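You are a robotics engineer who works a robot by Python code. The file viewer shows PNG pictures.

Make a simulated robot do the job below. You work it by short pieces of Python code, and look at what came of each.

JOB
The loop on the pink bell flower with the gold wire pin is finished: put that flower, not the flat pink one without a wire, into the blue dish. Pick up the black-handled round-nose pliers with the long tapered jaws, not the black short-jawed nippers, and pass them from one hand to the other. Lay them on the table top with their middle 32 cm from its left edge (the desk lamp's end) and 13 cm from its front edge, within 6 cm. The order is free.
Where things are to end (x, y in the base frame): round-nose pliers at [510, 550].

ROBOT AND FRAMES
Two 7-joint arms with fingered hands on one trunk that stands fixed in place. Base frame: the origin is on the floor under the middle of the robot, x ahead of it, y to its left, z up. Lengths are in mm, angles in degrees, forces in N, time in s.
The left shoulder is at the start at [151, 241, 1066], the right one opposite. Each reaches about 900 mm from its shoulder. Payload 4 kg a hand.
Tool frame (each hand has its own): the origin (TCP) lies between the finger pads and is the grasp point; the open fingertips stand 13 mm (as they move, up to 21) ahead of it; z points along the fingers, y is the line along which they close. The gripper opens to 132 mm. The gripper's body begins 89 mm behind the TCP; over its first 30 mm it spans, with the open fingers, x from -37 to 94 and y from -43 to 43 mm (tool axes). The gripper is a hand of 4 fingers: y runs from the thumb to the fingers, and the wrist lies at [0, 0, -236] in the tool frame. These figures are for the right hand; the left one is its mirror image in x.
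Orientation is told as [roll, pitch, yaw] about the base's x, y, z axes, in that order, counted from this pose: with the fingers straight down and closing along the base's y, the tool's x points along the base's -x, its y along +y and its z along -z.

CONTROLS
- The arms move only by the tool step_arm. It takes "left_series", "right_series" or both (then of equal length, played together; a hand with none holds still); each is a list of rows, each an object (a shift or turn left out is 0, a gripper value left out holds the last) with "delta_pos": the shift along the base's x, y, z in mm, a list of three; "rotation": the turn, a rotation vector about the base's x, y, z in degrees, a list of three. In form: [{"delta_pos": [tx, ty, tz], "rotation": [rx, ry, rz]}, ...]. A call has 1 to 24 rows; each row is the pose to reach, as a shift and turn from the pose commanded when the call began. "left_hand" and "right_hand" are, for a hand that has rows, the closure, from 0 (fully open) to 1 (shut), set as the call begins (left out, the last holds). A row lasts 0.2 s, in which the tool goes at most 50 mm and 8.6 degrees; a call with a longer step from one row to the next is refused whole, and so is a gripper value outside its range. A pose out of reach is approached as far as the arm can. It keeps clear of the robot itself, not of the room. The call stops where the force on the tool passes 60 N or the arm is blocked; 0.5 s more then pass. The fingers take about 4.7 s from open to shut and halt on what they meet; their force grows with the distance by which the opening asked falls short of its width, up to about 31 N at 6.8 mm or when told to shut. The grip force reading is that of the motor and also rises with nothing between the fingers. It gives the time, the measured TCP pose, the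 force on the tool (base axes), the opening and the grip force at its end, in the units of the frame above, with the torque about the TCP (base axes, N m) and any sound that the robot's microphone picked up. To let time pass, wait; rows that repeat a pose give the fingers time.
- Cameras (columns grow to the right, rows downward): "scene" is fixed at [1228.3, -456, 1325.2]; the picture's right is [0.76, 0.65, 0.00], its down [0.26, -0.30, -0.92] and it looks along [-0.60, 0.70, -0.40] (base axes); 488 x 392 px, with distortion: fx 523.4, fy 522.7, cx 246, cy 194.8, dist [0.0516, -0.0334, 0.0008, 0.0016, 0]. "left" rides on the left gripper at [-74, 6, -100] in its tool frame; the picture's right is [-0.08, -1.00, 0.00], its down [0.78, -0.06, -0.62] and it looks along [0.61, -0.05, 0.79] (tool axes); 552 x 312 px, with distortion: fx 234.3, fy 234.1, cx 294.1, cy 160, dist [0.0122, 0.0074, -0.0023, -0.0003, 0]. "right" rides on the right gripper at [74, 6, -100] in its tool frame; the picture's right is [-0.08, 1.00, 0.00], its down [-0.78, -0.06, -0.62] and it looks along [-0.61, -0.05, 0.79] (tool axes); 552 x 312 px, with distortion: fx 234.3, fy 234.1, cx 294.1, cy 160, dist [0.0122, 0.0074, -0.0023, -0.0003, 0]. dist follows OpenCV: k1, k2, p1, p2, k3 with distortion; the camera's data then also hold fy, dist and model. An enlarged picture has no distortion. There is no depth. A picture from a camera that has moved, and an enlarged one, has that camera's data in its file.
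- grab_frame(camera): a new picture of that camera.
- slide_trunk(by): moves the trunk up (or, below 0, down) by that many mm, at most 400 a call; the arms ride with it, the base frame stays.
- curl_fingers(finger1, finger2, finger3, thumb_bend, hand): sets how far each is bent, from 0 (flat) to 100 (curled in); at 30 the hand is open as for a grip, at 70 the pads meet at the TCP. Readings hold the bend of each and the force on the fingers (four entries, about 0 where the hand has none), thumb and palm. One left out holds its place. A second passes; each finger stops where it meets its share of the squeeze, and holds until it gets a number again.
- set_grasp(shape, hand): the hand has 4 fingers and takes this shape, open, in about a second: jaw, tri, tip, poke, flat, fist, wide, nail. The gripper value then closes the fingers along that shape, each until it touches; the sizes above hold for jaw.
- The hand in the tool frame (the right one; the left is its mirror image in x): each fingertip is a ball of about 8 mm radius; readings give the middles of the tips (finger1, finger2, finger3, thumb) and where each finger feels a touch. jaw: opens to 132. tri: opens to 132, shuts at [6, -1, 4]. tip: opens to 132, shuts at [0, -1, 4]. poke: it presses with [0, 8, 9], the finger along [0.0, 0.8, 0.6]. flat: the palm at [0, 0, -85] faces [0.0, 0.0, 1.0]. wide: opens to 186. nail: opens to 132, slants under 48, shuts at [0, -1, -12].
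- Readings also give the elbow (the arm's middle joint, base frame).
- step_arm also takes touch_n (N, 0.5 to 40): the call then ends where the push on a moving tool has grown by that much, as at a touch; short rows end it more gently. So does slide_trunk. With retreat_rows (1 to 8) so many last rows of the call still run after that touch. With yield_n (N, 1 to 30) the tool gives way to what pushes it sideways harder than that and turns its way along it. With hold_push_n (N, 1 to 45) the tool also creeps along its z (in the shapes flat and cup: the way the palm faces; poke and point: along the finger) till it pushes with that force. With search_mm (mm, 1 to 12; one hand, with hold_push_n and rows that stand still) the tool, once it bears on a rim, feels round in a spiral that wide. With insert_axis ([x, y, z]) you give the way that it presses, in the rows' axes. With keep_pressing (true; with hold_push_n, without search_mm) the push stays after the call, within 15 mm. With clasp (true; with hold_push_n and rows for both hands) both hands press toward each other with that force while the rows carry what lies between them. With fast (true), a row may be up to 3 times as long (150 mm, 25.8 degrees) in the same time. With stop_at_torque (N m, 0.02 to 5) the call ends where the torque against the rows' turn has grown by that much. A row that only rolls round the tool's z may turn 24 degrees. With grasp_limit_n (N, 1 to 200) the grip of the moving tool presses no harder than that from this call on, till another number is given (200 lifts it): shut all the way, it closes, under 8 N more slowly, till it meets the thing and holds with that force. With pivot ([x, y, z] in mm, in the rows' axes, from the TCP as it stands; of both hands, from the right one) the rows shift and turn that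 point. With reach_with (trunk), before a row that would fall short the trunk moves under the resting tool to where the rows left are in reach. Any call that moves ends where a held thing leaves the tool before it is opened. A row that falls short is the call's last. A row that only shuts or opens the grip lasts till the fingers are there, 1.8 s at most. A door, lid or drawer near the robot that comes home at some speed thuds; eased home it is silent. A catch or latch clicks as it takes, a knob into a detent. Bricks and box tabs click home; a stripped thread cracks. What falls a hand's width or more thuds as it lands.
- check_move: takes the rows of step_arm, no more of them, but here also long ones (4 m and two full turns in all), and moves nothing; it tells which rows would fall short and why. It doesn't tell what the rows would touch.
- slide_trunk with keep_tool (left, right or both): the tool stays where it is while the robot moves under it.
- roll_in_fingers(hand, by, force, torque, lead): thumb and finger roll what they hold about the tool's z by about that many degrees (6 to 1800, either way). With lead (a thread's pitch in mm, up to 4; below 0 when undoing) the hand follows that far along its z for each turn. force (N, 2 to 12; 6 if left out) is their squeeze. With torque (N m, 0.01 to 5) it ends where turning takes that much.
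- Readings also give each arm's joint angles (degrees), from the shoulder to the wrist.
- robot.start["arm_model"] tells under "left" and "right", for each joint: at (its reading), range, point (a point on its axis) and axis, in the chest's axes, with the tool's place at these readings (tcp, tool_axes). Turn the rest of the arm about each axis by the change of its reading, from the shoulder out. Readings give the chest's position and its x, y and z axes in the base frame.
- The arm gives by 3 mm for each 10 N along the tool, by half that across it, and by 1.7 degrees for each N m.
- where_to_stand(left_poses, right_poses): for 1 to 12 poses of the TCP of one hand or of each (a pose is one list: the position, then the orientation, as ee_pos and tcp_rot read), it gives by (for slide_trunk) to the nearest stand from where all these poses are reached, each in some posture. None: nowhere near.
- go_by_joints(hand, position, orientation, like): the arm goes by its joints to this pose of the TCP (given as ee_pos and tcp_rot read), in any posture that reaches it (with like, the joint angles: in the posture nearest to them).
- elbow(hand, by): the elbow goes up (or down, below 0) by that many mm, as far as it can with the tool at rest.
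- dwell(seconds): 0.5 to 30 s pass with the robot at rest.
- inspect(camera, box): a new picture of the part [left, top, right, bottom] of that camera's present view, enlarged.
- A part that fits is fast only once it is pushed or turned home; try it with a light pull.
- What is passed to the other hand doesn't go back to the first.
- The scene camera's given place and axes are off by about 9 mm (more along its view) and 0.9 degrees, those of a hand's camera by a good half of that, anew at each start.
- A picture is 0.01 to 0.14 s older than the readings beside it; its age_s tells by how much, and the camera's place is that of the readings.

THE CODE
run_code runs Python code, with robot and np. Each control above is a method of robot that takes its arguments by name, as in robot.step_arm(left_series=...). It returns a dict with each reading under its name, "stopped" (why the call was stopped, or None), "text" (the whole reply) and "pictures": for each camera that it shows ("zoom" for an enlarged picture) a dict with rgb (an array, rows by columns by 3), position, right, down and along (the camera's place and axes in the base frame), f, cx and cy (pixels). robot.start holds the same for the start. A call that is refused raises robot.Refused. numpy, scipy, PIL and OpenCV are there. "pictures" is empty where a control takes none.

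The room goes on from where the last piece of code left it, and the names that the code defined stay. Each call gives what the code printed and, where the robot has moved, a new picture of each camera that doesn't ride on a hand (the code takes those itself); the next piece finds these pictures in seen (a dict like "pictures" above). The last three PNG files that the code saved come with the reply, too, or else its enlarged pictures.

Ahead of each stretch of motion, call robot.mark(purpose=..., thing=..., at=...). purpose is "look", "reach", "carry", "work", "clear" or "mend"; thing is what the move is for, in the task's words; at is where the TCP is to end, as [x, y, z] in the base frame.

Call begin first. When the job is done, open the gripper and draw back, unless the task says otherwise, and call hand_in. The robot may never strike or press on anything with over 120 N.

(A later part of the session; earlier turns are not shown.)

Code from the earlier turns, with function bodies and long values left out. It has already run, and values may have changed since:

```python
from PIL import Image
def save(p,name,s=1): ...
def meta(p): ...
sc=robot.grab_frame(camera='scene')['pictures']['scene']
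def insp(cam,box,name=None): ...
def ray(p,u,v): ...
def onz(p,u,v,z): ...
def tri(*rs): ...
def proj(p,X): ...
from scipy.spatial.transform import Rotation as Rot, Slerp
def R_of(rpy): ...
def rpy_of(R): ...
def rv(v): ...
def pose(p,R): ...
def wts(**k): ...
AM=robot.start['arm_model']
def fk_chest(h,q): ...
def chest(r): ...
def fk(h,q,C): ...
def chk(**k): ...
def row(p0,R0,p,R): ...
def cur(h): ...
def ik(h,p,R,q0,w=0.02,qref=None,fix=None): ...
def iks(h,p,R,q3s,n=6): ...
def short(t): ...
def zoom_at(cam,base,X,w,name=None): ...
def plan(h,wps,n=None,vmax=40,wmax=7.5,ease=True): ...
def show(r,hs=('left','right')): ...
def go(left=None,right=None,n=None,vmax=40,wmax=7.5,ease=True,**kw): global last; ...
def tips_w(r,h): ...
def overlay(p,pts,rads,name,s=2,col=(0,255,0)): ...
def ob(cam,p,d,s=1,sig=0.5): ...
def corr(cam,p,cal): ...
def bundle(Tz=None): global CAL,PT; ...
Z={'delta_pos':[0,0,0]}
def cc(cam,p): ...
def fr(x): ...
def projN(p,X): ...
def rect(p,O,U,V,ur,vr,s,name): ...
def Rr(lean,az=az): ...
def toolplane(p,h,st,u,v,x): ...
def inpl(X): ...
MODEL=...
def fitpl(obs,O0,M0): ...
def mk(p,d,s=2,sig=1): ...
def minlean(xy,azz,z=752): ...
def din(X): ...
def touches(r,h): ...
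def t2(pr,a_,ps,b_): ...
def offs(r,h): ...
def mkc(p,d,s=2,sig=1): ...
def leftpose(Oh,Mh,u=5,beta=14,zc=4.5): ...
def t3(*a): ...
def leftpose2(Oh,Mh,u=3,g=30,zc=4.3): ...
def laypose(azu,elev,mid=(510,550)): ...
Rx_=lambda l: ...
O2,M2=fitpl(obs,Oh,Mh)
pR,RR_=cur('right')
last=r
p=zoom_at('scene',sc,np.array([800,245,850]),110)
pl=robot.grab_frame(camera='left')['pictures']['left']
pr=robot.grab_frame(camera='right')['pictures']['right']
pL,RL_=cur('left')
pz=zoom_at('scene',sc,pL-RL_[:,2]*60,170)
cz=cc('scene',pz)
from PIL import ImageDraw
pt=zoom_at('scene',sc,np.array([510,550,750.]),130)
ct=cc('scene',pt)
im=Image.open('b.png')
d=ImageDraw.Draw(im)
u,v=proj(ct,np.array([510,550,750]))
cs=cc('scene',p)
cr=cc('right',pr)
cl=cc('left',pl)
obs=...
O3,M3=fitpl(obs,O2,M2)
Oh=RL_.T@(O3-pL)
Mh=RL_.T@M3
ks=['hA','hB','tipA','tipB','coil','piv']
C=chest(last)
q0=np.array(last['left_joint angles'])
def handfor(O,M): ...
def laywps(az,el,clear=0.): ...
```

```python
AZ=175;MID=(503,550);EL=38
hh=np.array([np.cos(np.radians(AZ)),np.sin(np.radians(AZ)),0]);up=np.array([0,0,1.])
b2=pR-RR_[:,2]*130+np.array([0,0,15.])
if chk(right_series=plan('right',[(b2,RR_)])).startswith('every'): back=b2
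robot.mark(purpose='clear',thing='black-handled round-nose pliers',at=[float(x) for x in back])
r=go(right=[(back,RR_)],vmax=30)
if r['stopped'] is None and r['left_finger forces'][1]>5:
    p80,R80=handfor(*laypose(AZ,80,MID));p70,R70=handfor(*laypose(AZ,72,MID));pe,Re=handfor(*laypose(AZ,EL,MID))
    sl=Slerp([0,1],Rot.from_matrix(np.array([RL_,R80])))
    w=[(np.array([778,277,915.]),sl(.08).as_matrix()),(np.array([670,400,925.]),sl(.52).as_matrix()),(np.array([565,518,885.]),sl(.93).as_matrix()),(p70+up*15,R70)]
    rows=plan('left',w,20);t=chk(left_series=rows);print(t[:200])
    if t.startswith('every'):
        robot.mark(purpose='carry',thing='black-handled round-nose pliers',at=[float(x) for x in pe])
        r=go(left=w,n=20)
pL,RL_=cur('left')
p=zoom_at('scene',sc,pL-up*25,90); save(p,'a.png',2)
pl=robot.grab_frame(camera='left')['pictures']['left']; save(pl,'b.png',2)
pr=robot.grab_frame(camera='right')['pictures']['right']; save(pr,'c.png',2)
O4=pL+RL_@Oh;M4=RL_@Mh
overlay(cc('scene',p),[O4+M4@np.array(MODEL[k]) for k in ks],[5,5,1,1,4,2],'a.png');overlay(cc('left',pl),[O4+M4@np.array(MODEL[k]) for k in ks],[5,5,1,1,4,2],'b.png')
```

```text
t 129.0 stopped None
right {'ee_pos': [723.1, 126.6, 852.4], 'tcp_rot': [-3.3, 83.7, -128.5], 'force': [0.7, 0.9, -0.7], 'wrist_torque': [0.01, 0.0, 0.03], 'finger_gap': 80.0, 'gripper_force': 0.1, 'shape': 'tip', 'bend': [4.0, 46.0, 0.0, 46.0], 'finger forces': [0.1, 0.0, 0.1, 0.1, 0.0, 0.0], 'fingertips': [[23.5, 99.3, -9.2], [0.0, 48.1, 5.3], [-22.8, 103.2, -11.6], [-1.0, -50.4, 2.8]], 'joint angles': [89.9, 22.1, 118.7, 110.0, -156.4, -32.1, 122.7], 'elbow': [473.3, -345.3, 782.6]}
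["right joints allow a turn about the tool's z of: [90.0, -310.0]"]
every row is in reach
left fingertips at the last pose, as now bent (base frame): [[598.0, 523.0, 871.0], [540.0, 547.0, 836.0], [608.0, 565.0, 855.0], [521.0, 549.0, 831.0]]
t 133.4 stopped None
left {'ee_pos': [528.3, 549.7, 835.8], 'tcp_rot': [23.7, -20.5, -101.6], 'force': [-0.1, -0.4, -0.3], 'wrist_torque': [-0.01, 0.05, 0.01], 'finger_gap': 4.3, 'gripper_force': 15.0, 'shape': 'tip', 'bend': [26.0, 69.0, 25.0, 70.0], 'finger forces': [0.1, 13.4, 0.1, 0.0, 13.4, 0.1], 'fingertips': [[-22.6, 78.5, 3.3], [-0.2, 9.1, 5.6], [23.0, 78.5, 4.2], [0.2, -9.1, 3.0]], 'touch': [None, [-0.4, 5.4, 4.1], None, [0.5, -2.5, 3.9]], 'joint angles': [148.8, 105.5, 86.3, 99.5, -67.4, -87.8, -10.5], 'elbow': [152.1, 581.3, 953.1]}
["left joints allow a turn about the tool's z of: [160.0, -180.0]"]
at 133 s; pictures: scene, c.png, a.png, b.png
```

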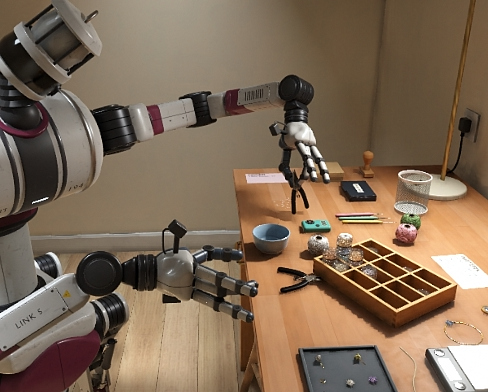

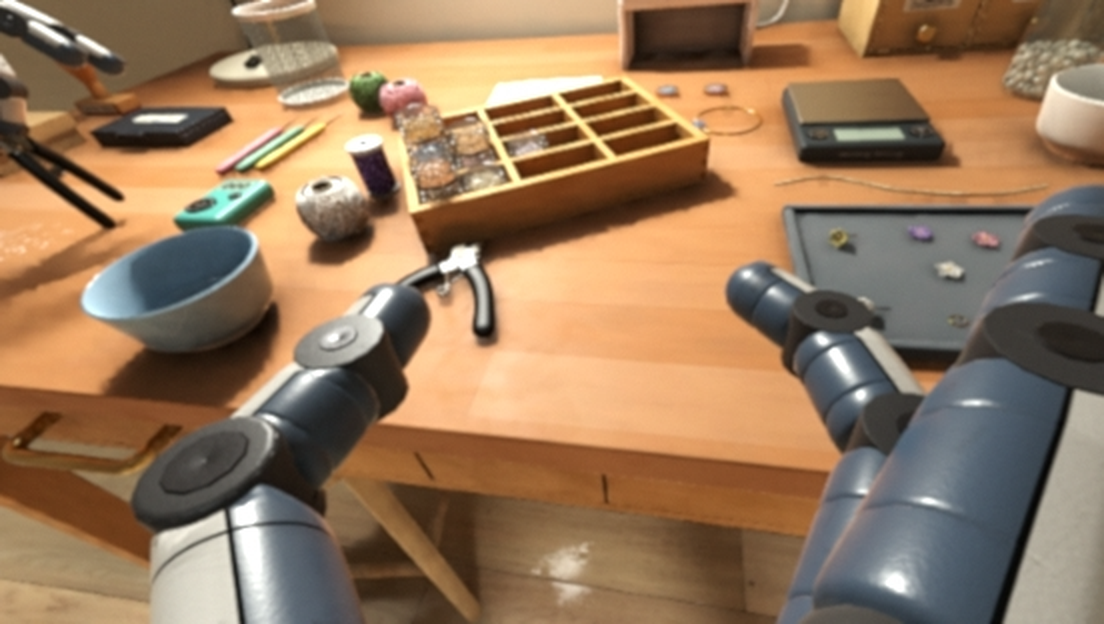

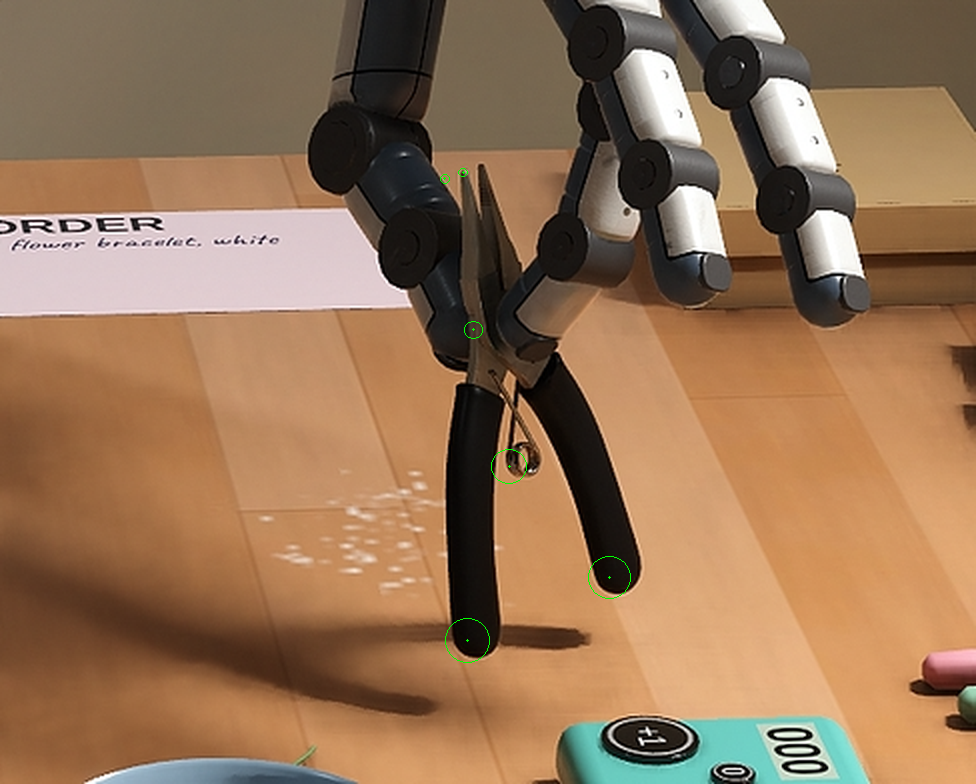

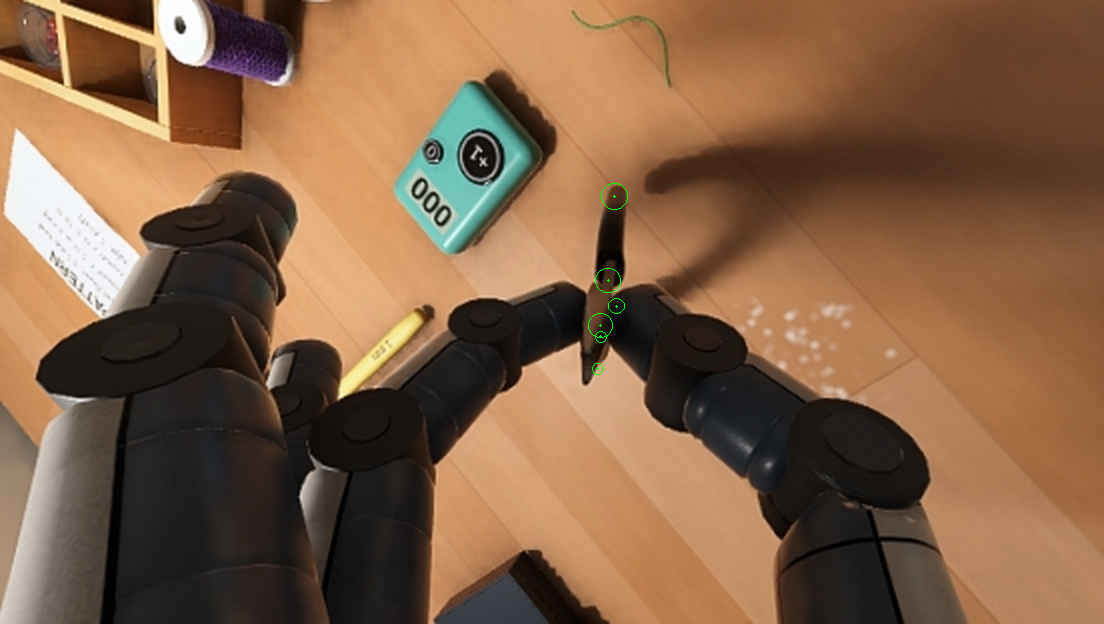

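```python
EL=36
pe,Re=handfor(*laypose(AZ,EL,MID));p55,R55=handfor(*laypose(AZ,54,MID))
w=[(p55+up*5,R55),(pe+up*0.3,Re)]
rows=plan('left',w,9);t=chk(left_series=rows);print(t[:300])
print('knuckle',pe+Re@np.array([12,-44,-40]),'palm',pe+Re@np.array([30,-50,-100]),'cam',pe+Re@np.array([-74,6,-100]))
if t.startswith('every'):
    robot.mark(purpose='carry',thing='black-handled round-nose pliers',at=[float(x) for x in pe])
    r=go(left=w,n=9)
pL,RL_=cur('left')
p=zoom_at('scene',sc,pL,90)
pl=robot.grab_frame(camera='left')['pictures']['left']
prz=insp('right',[0,30,140,140]); save(prz,'c.png',2)
O4=pL+RL_@Oh;M4=RL_@Mh
overlay(cc('scene',p),[O4+M4@np.array(MODEL[k]) for k in ks],[5,5,1,1,4,2],'a.png');overlay(cc('left',pl),[O4+M4@np.array(MODEL[k]) for k in ks],[5,5,1,1,4,2],'b.png')
```

```text
every row is in reach
left fingertips at the last pose, as now bent (base frame): [[529.0, 529.0, 864.0], [503.0, 550.0, 801.0], [547.0, 570.0, 855.0], [491.0, 551.0, 786.0]]
knuckle [444.47 582.33 775.12] palm [402.26 624.43 795.26] cam [393.01 529.42 864.83]
t 135.7 stopped None
left {'ee_pos': [494.0, 552.3, 794.4], 'tcp_rot': [60.6, -12.3, -112.7], 'force': [-0.4, 0.3, -0.8], 'wrist_torque': [0.01, 0.01, -0.01], 'finger_gap': 3.8, 'gripper_force': 15.3, 'shape': 'tip', 'bend': [26.0, 69.0, 25.0, 70.0], 'finger forces': [0.1, 13.0, 0.0, 0.0, 13.2, 0.1], 'fingertips': [[-22.6, 78.5, 3.3], [0.3, 10.0, 3.8], [23.0, 78.5, 4.2], [0.2, -9.1, 3.0]], 'touch': [None, [-1.0, 5.2, 3.9], None, [-0.2, -2.6, 4.4]], 'joint angles': [151.1, 130.7, 72.1, 109.5, -51.9, -57.3, -49.3], 'elbow': [23.7, 519.4, 890.8]}
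["left joints allow a turn about the tool's z of: [130.0, -310.0]"]
at 136 s; pictures: scene, c.png, a.png, b.png
```

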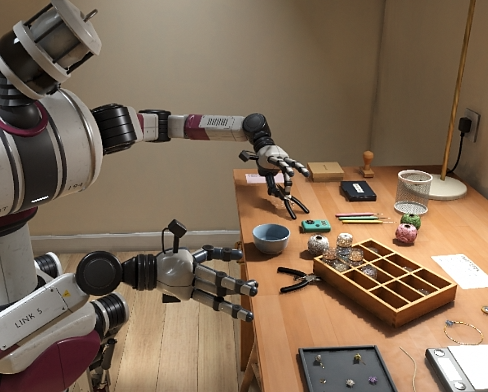

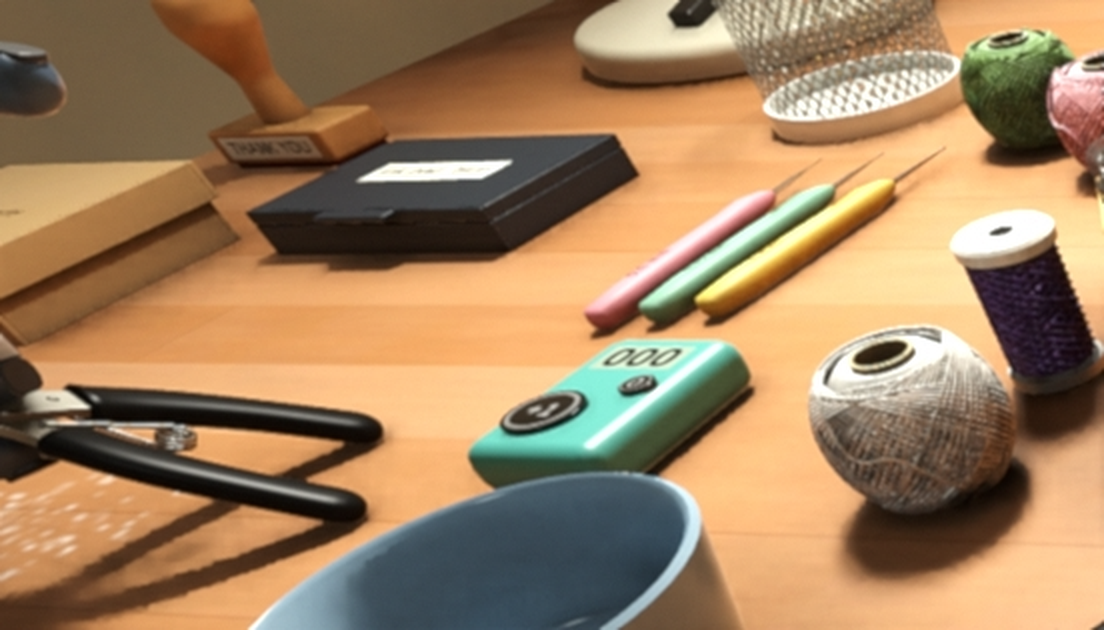

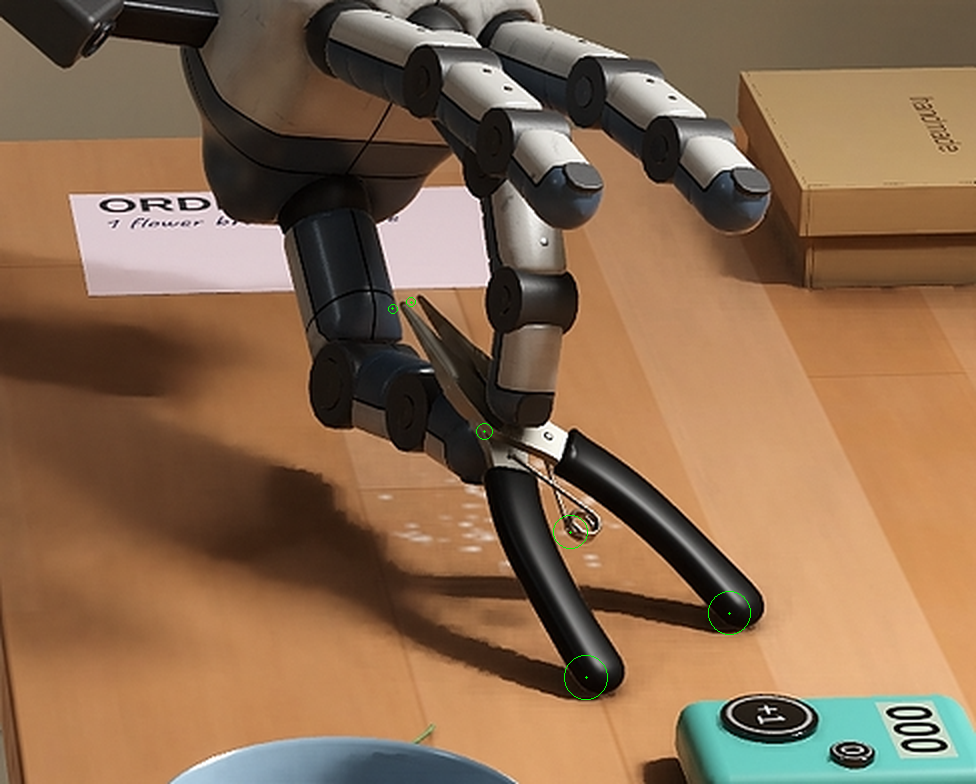

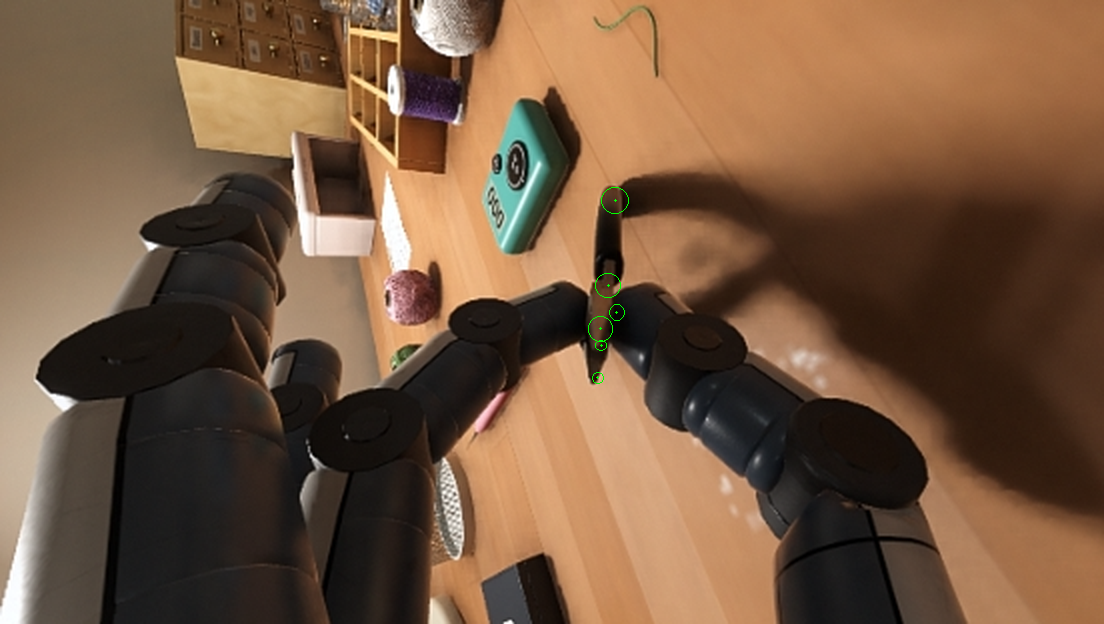

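```python
_,R50=handfor(*laypose(AZ,50,MID))
th=np.array([0,-19.,3]);t0=pL+RL_@th
t1=t0+hh*36;t1[2]=767;t2=t0+hh*62;t2[2]=767
w=[(t1-R50@th,R50),(t2-R50@th,R50)]
for nm,v in (('knuckle',[12,-50,-42]),('mid',[10,-33,-16]),('palm',[30,-50,-100])): print(nm,pL+RL_@np.array(v),w[0][0]+R50@np.array(v))
rows=plan('left',w,9);t=chk(left_series=rows);print(t0,w[1][0],t[:200])
if t.startswith('every'):
    robot.mark(purpose='clear',thing='black-handled round-nose pliers',at=[float(x) for x in w[1][0]])
    r=robot.step_arm(left_series=[Z],left_hand=0.84);last=r;show(r,['left'])
    print(tips_w(r,'left'))
    if r['stopped'] is None: r=go(left=w,n=9)
pL,RL_=cur('left')
p=zoom_at('scene',sc,np.array([495,550,775.]),90); save(p,'a.png',2)
pl=robot.grab_frame(camera='left')['pictures']['left']; save(pl,'b.png',2)
```

```text
knuckle [440.24 582.2  769.43] [403.98 585.23 771.92]
mid [468.25 568.84 771.85] [431.73 571.98 767.08]
palm [402.75 623.52 793.41] [373.52 625.74 805.38]
[486.32 551.35 776.79] [436.32 557.32 782.21] every row is in reach
left fingertips at the last pose, as now bent (base frame): [[487.0, 531.0, 840.0], [446.0, 554.0, 786.0], [502.0, 573.0, 828.0], [432.0, 555.0, 773.0]]
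t 137.2 stopped None
left {'ee_pos': [494.1, 552.2, 794.5], 'tcp_rot': [60.4, -12.4, -112.7], 'force': [-0.5, -0.6, 0.0], 'mean force': [-0.02, -0.09, -0.35], 'wrist_torque': [0.02, 0.01, -0.03], 'finger_gap': 21.7, 'gripper_force': 0.1, 'shape': 'tip', 'bend': [3.0, 64.0, 2.0, 63.0], 'finger forces': [0.0, 0.0, 0.0, 0.0, 0.2, 0.0], 'fingertips': [[-23.5, 100.1, -10.4], [0.2, 17.8, 5.4], [22.7, 100.2, -11.0], [-0.1, -21.4, 4.6]], 'joint angles': [151.1, 130.7, 72.1, 109.5, -51.9, -57.3, -49.2], 'elbow': [25.3, 519.9, 895.3]}
["left joints allow a turn about the tool's z of: [130.0, -310.0]"]
[[530.15 533.69 889.57]
 [507.68 549.71 806.97]
 [547.16 575.58 880.02]
 [486.27 550.51 774.13]]
t 139.4 stopped None
left {'ee_pos': [434.3, 556.5, 782.9], 'tcp_rot': [47.0, -16.0, -109.1], 'force': [0.2, 0.1, 0.3], 'wrist_torque': [0.03, -0.02, -0.02], 'finger_gap': 21.8, 'gripper_force': 0.1, 'shape': 'tip', 'bend': [2.0, 64.0, 1.0, 63.0], 'finger forces': [0.1, 0.0, 0.1, 0.1, 0.0, 0.1], 'fingertips': [[-23.5, 100.1, -10.4], [0.2, 17.8, 5.4], [23.2, 102.6, -12.2], [-0.1, -21.4, 4.6]], 'joint angles': [140.4, 133.1, 80.6, 111.5, -55.2, -65.5, -41.9], 'elbow': [3.8, 512.9, 931.5]}
["left joints allow a turn about the tool's z of: [140.0, -310.0]"]
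at 139 s; pictures: scene, a.png, b.png
```

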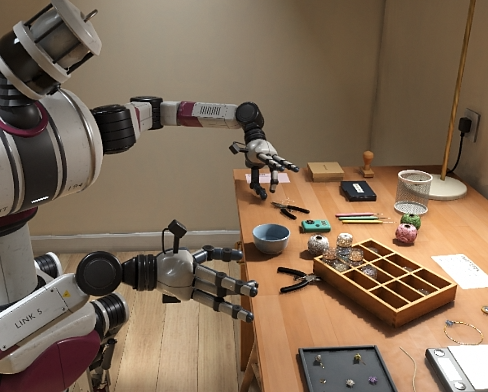

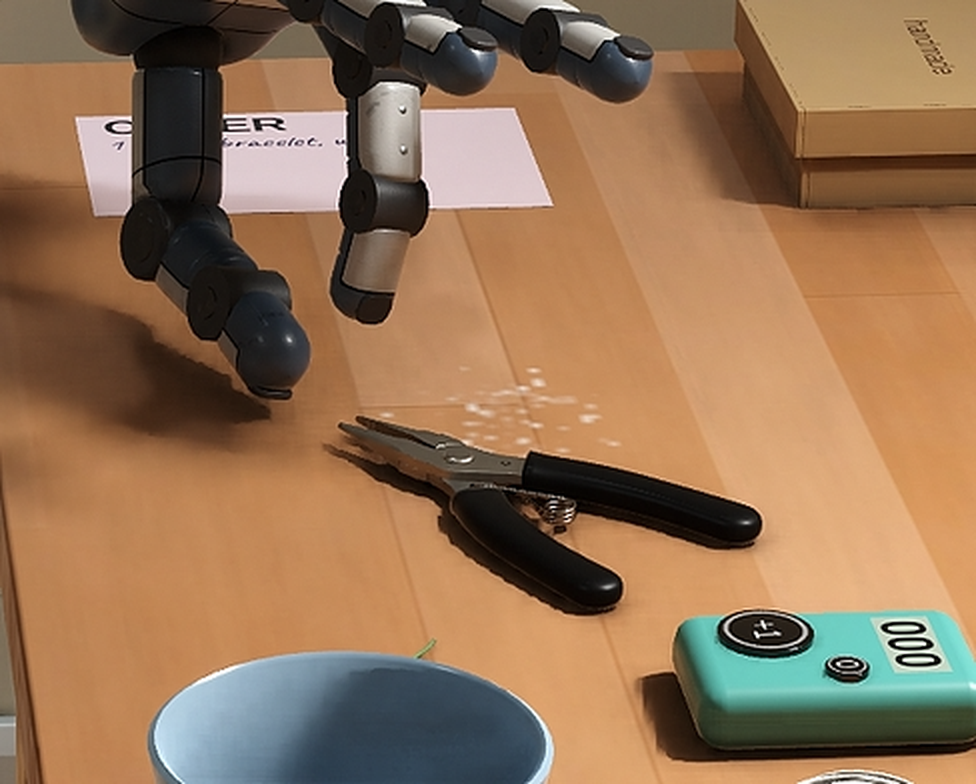

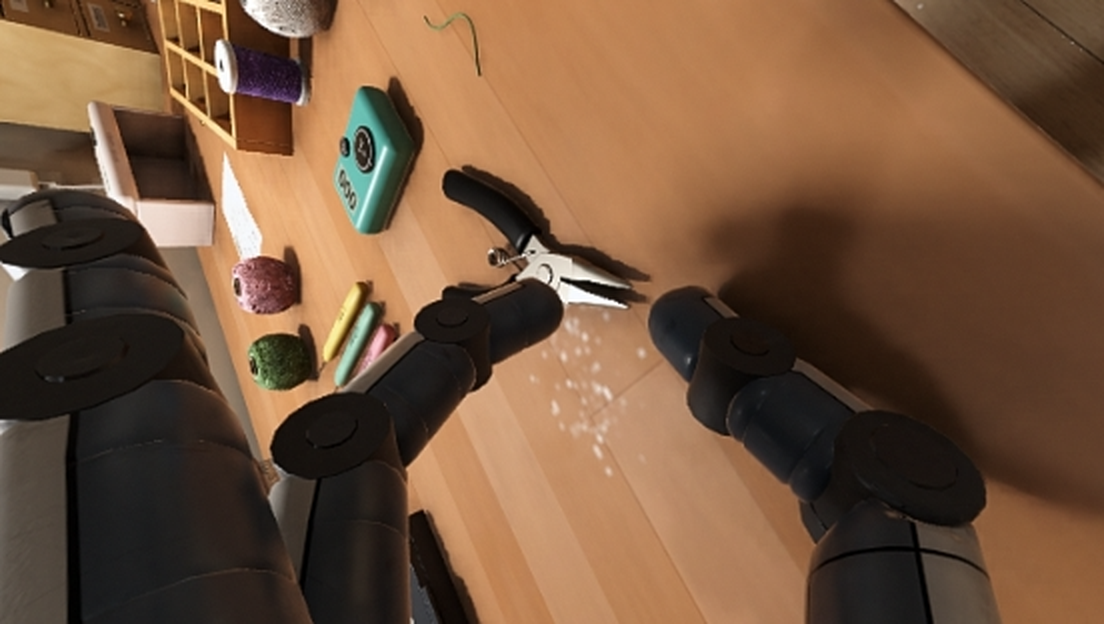

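```python
pf=np.array([425,545,935.]);_,R60=handfor(*laypose(AZ,58,MID))
w=[(pf,R60)];t=chk(left_series=plan('left',w,8));print(t[:100])
if t.startswith('every'):
    robot.mark(purpose='clear',thing='black-handled round-nose pliers',at=[float(x) for x in pf])
    r=go(left=w,n=8,left_hand=0.35)
cs=cc('scene',p)
hA=onz(cs,601/2,589/2,754.5);hB=onz(cs,741/2,523/2,754.5);tp=onz(cs,349/2,422/2,755)
mid=((hA+hB)/2+tp)/2;print(hA,hB,tp,'middle',mid,'off',np.linalg.norm(mid[:2]-[510,550]))
pl=robot.grab_frame(camera='left')['pictures']['left']; save(pl,'a.png',2)
ps=robot.grab_frame(camera='scene')['pictures']['scene']
a=np.asarray(robot.start['pictures']['scene']['rgb'])[130:,225:];b=np.asarray(ps['rgb'])[130:,225:]
Image.fromarray(np.hstack([a,b]).astype(np.uint8)).resize((263*6,262*3),Image.LANCZOS).save('b.png')
print(proj(pl,np.array([601,363,760.])))
try:
    pz=zoom_at('left',pl,np.array([601,363,765.]),110); save(pz,'c.png',2)
except Exception as e: print(e)
```

```text
every row is in reach
left fingertips at the last pose, as now bent (base frame): [[494.0, 523.0, 10
t 141.5 stopped None
left {'ee_pos': [423.2, 544.2, 934.7], 'tcp_rot': [38.8, -18.2, -106.9], 'force': [1.1, -0.4, 0.1], 'wrist_torque': [0.03, 0.0, 0.03], 'finger_gap': 84.1, 'gripper_force': 0.1, 'shape': 'tip', 'bend': [2.0, 44.0, 1.0, 45.0], 'finger forces': [0.0, 0.0, 0.0, 0.1, 0.0, 0.1], 'fingertips': [[-23.5, 100.1, -10.4], [0.1, 50.8, 5.0], [23.2, 102.6, -12.2], [-0.9, -52.1, 3.6]], 'joint angles': [130.0, 126.7, 112.8, 109.4, -49.3, -85.0, -20.9], 'elbow': [28.5, 531.6, 985.7]}
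["left joints allow a turn about the tool's z of: [160.0, -230.0]"]
[553.03 521.3  754.5 ] [556.86 573.48 754.5 ] [449.73 557.1  755.  ] middle [502.34 552.25 754.75] off 7.985937727573786
[264.78 -17.82]
at 142 s; pictures: scene, a.png, b.png, c.png
```

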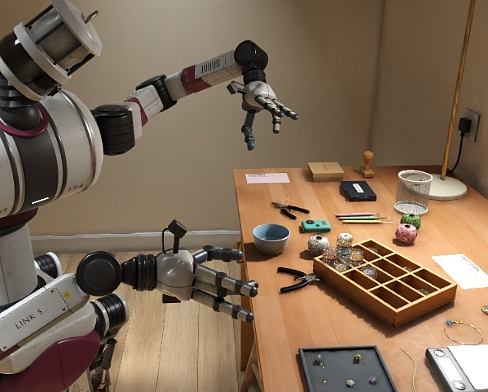

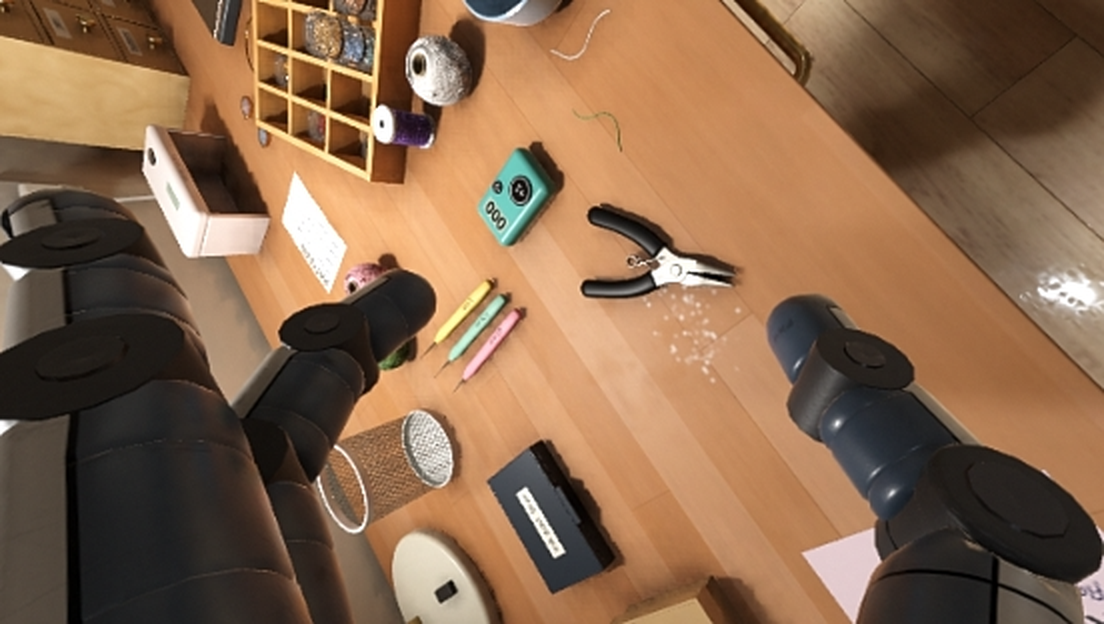

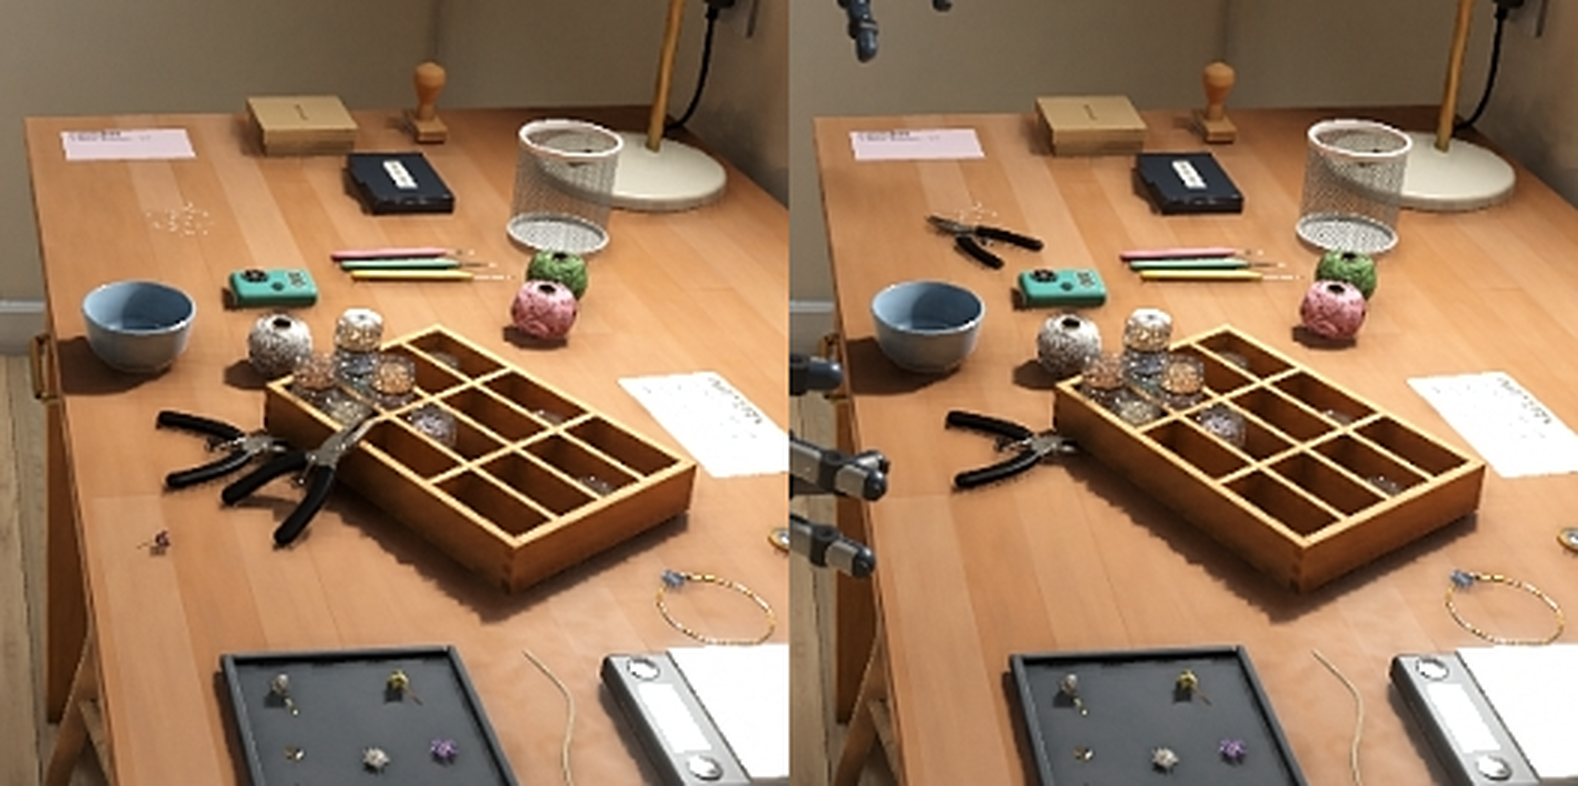

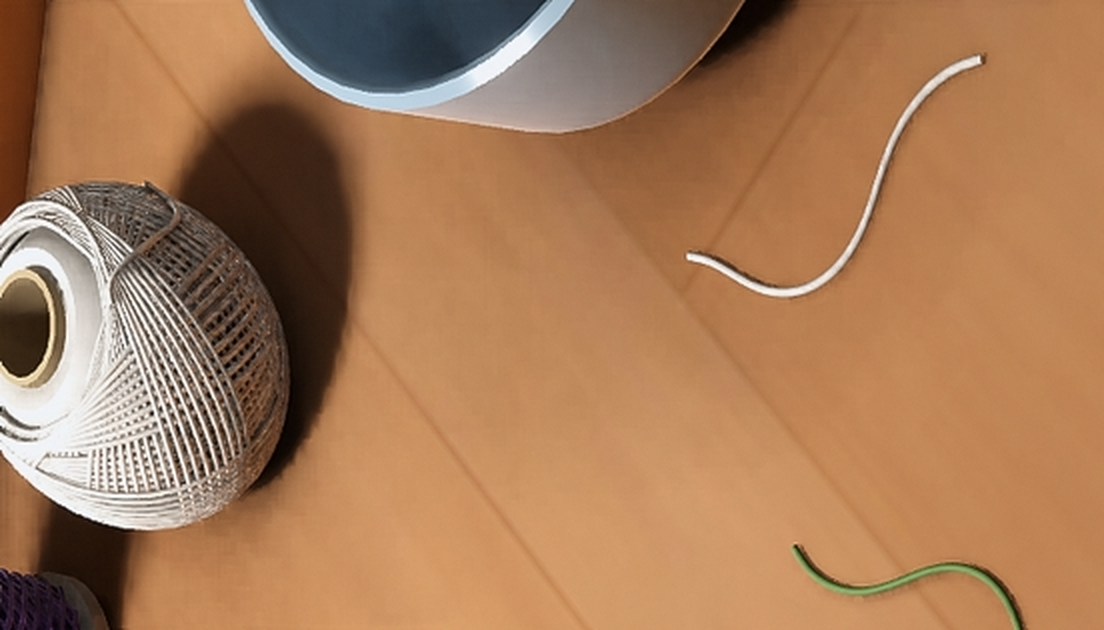

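Request:
hand_in()

```text
Handed in.
```

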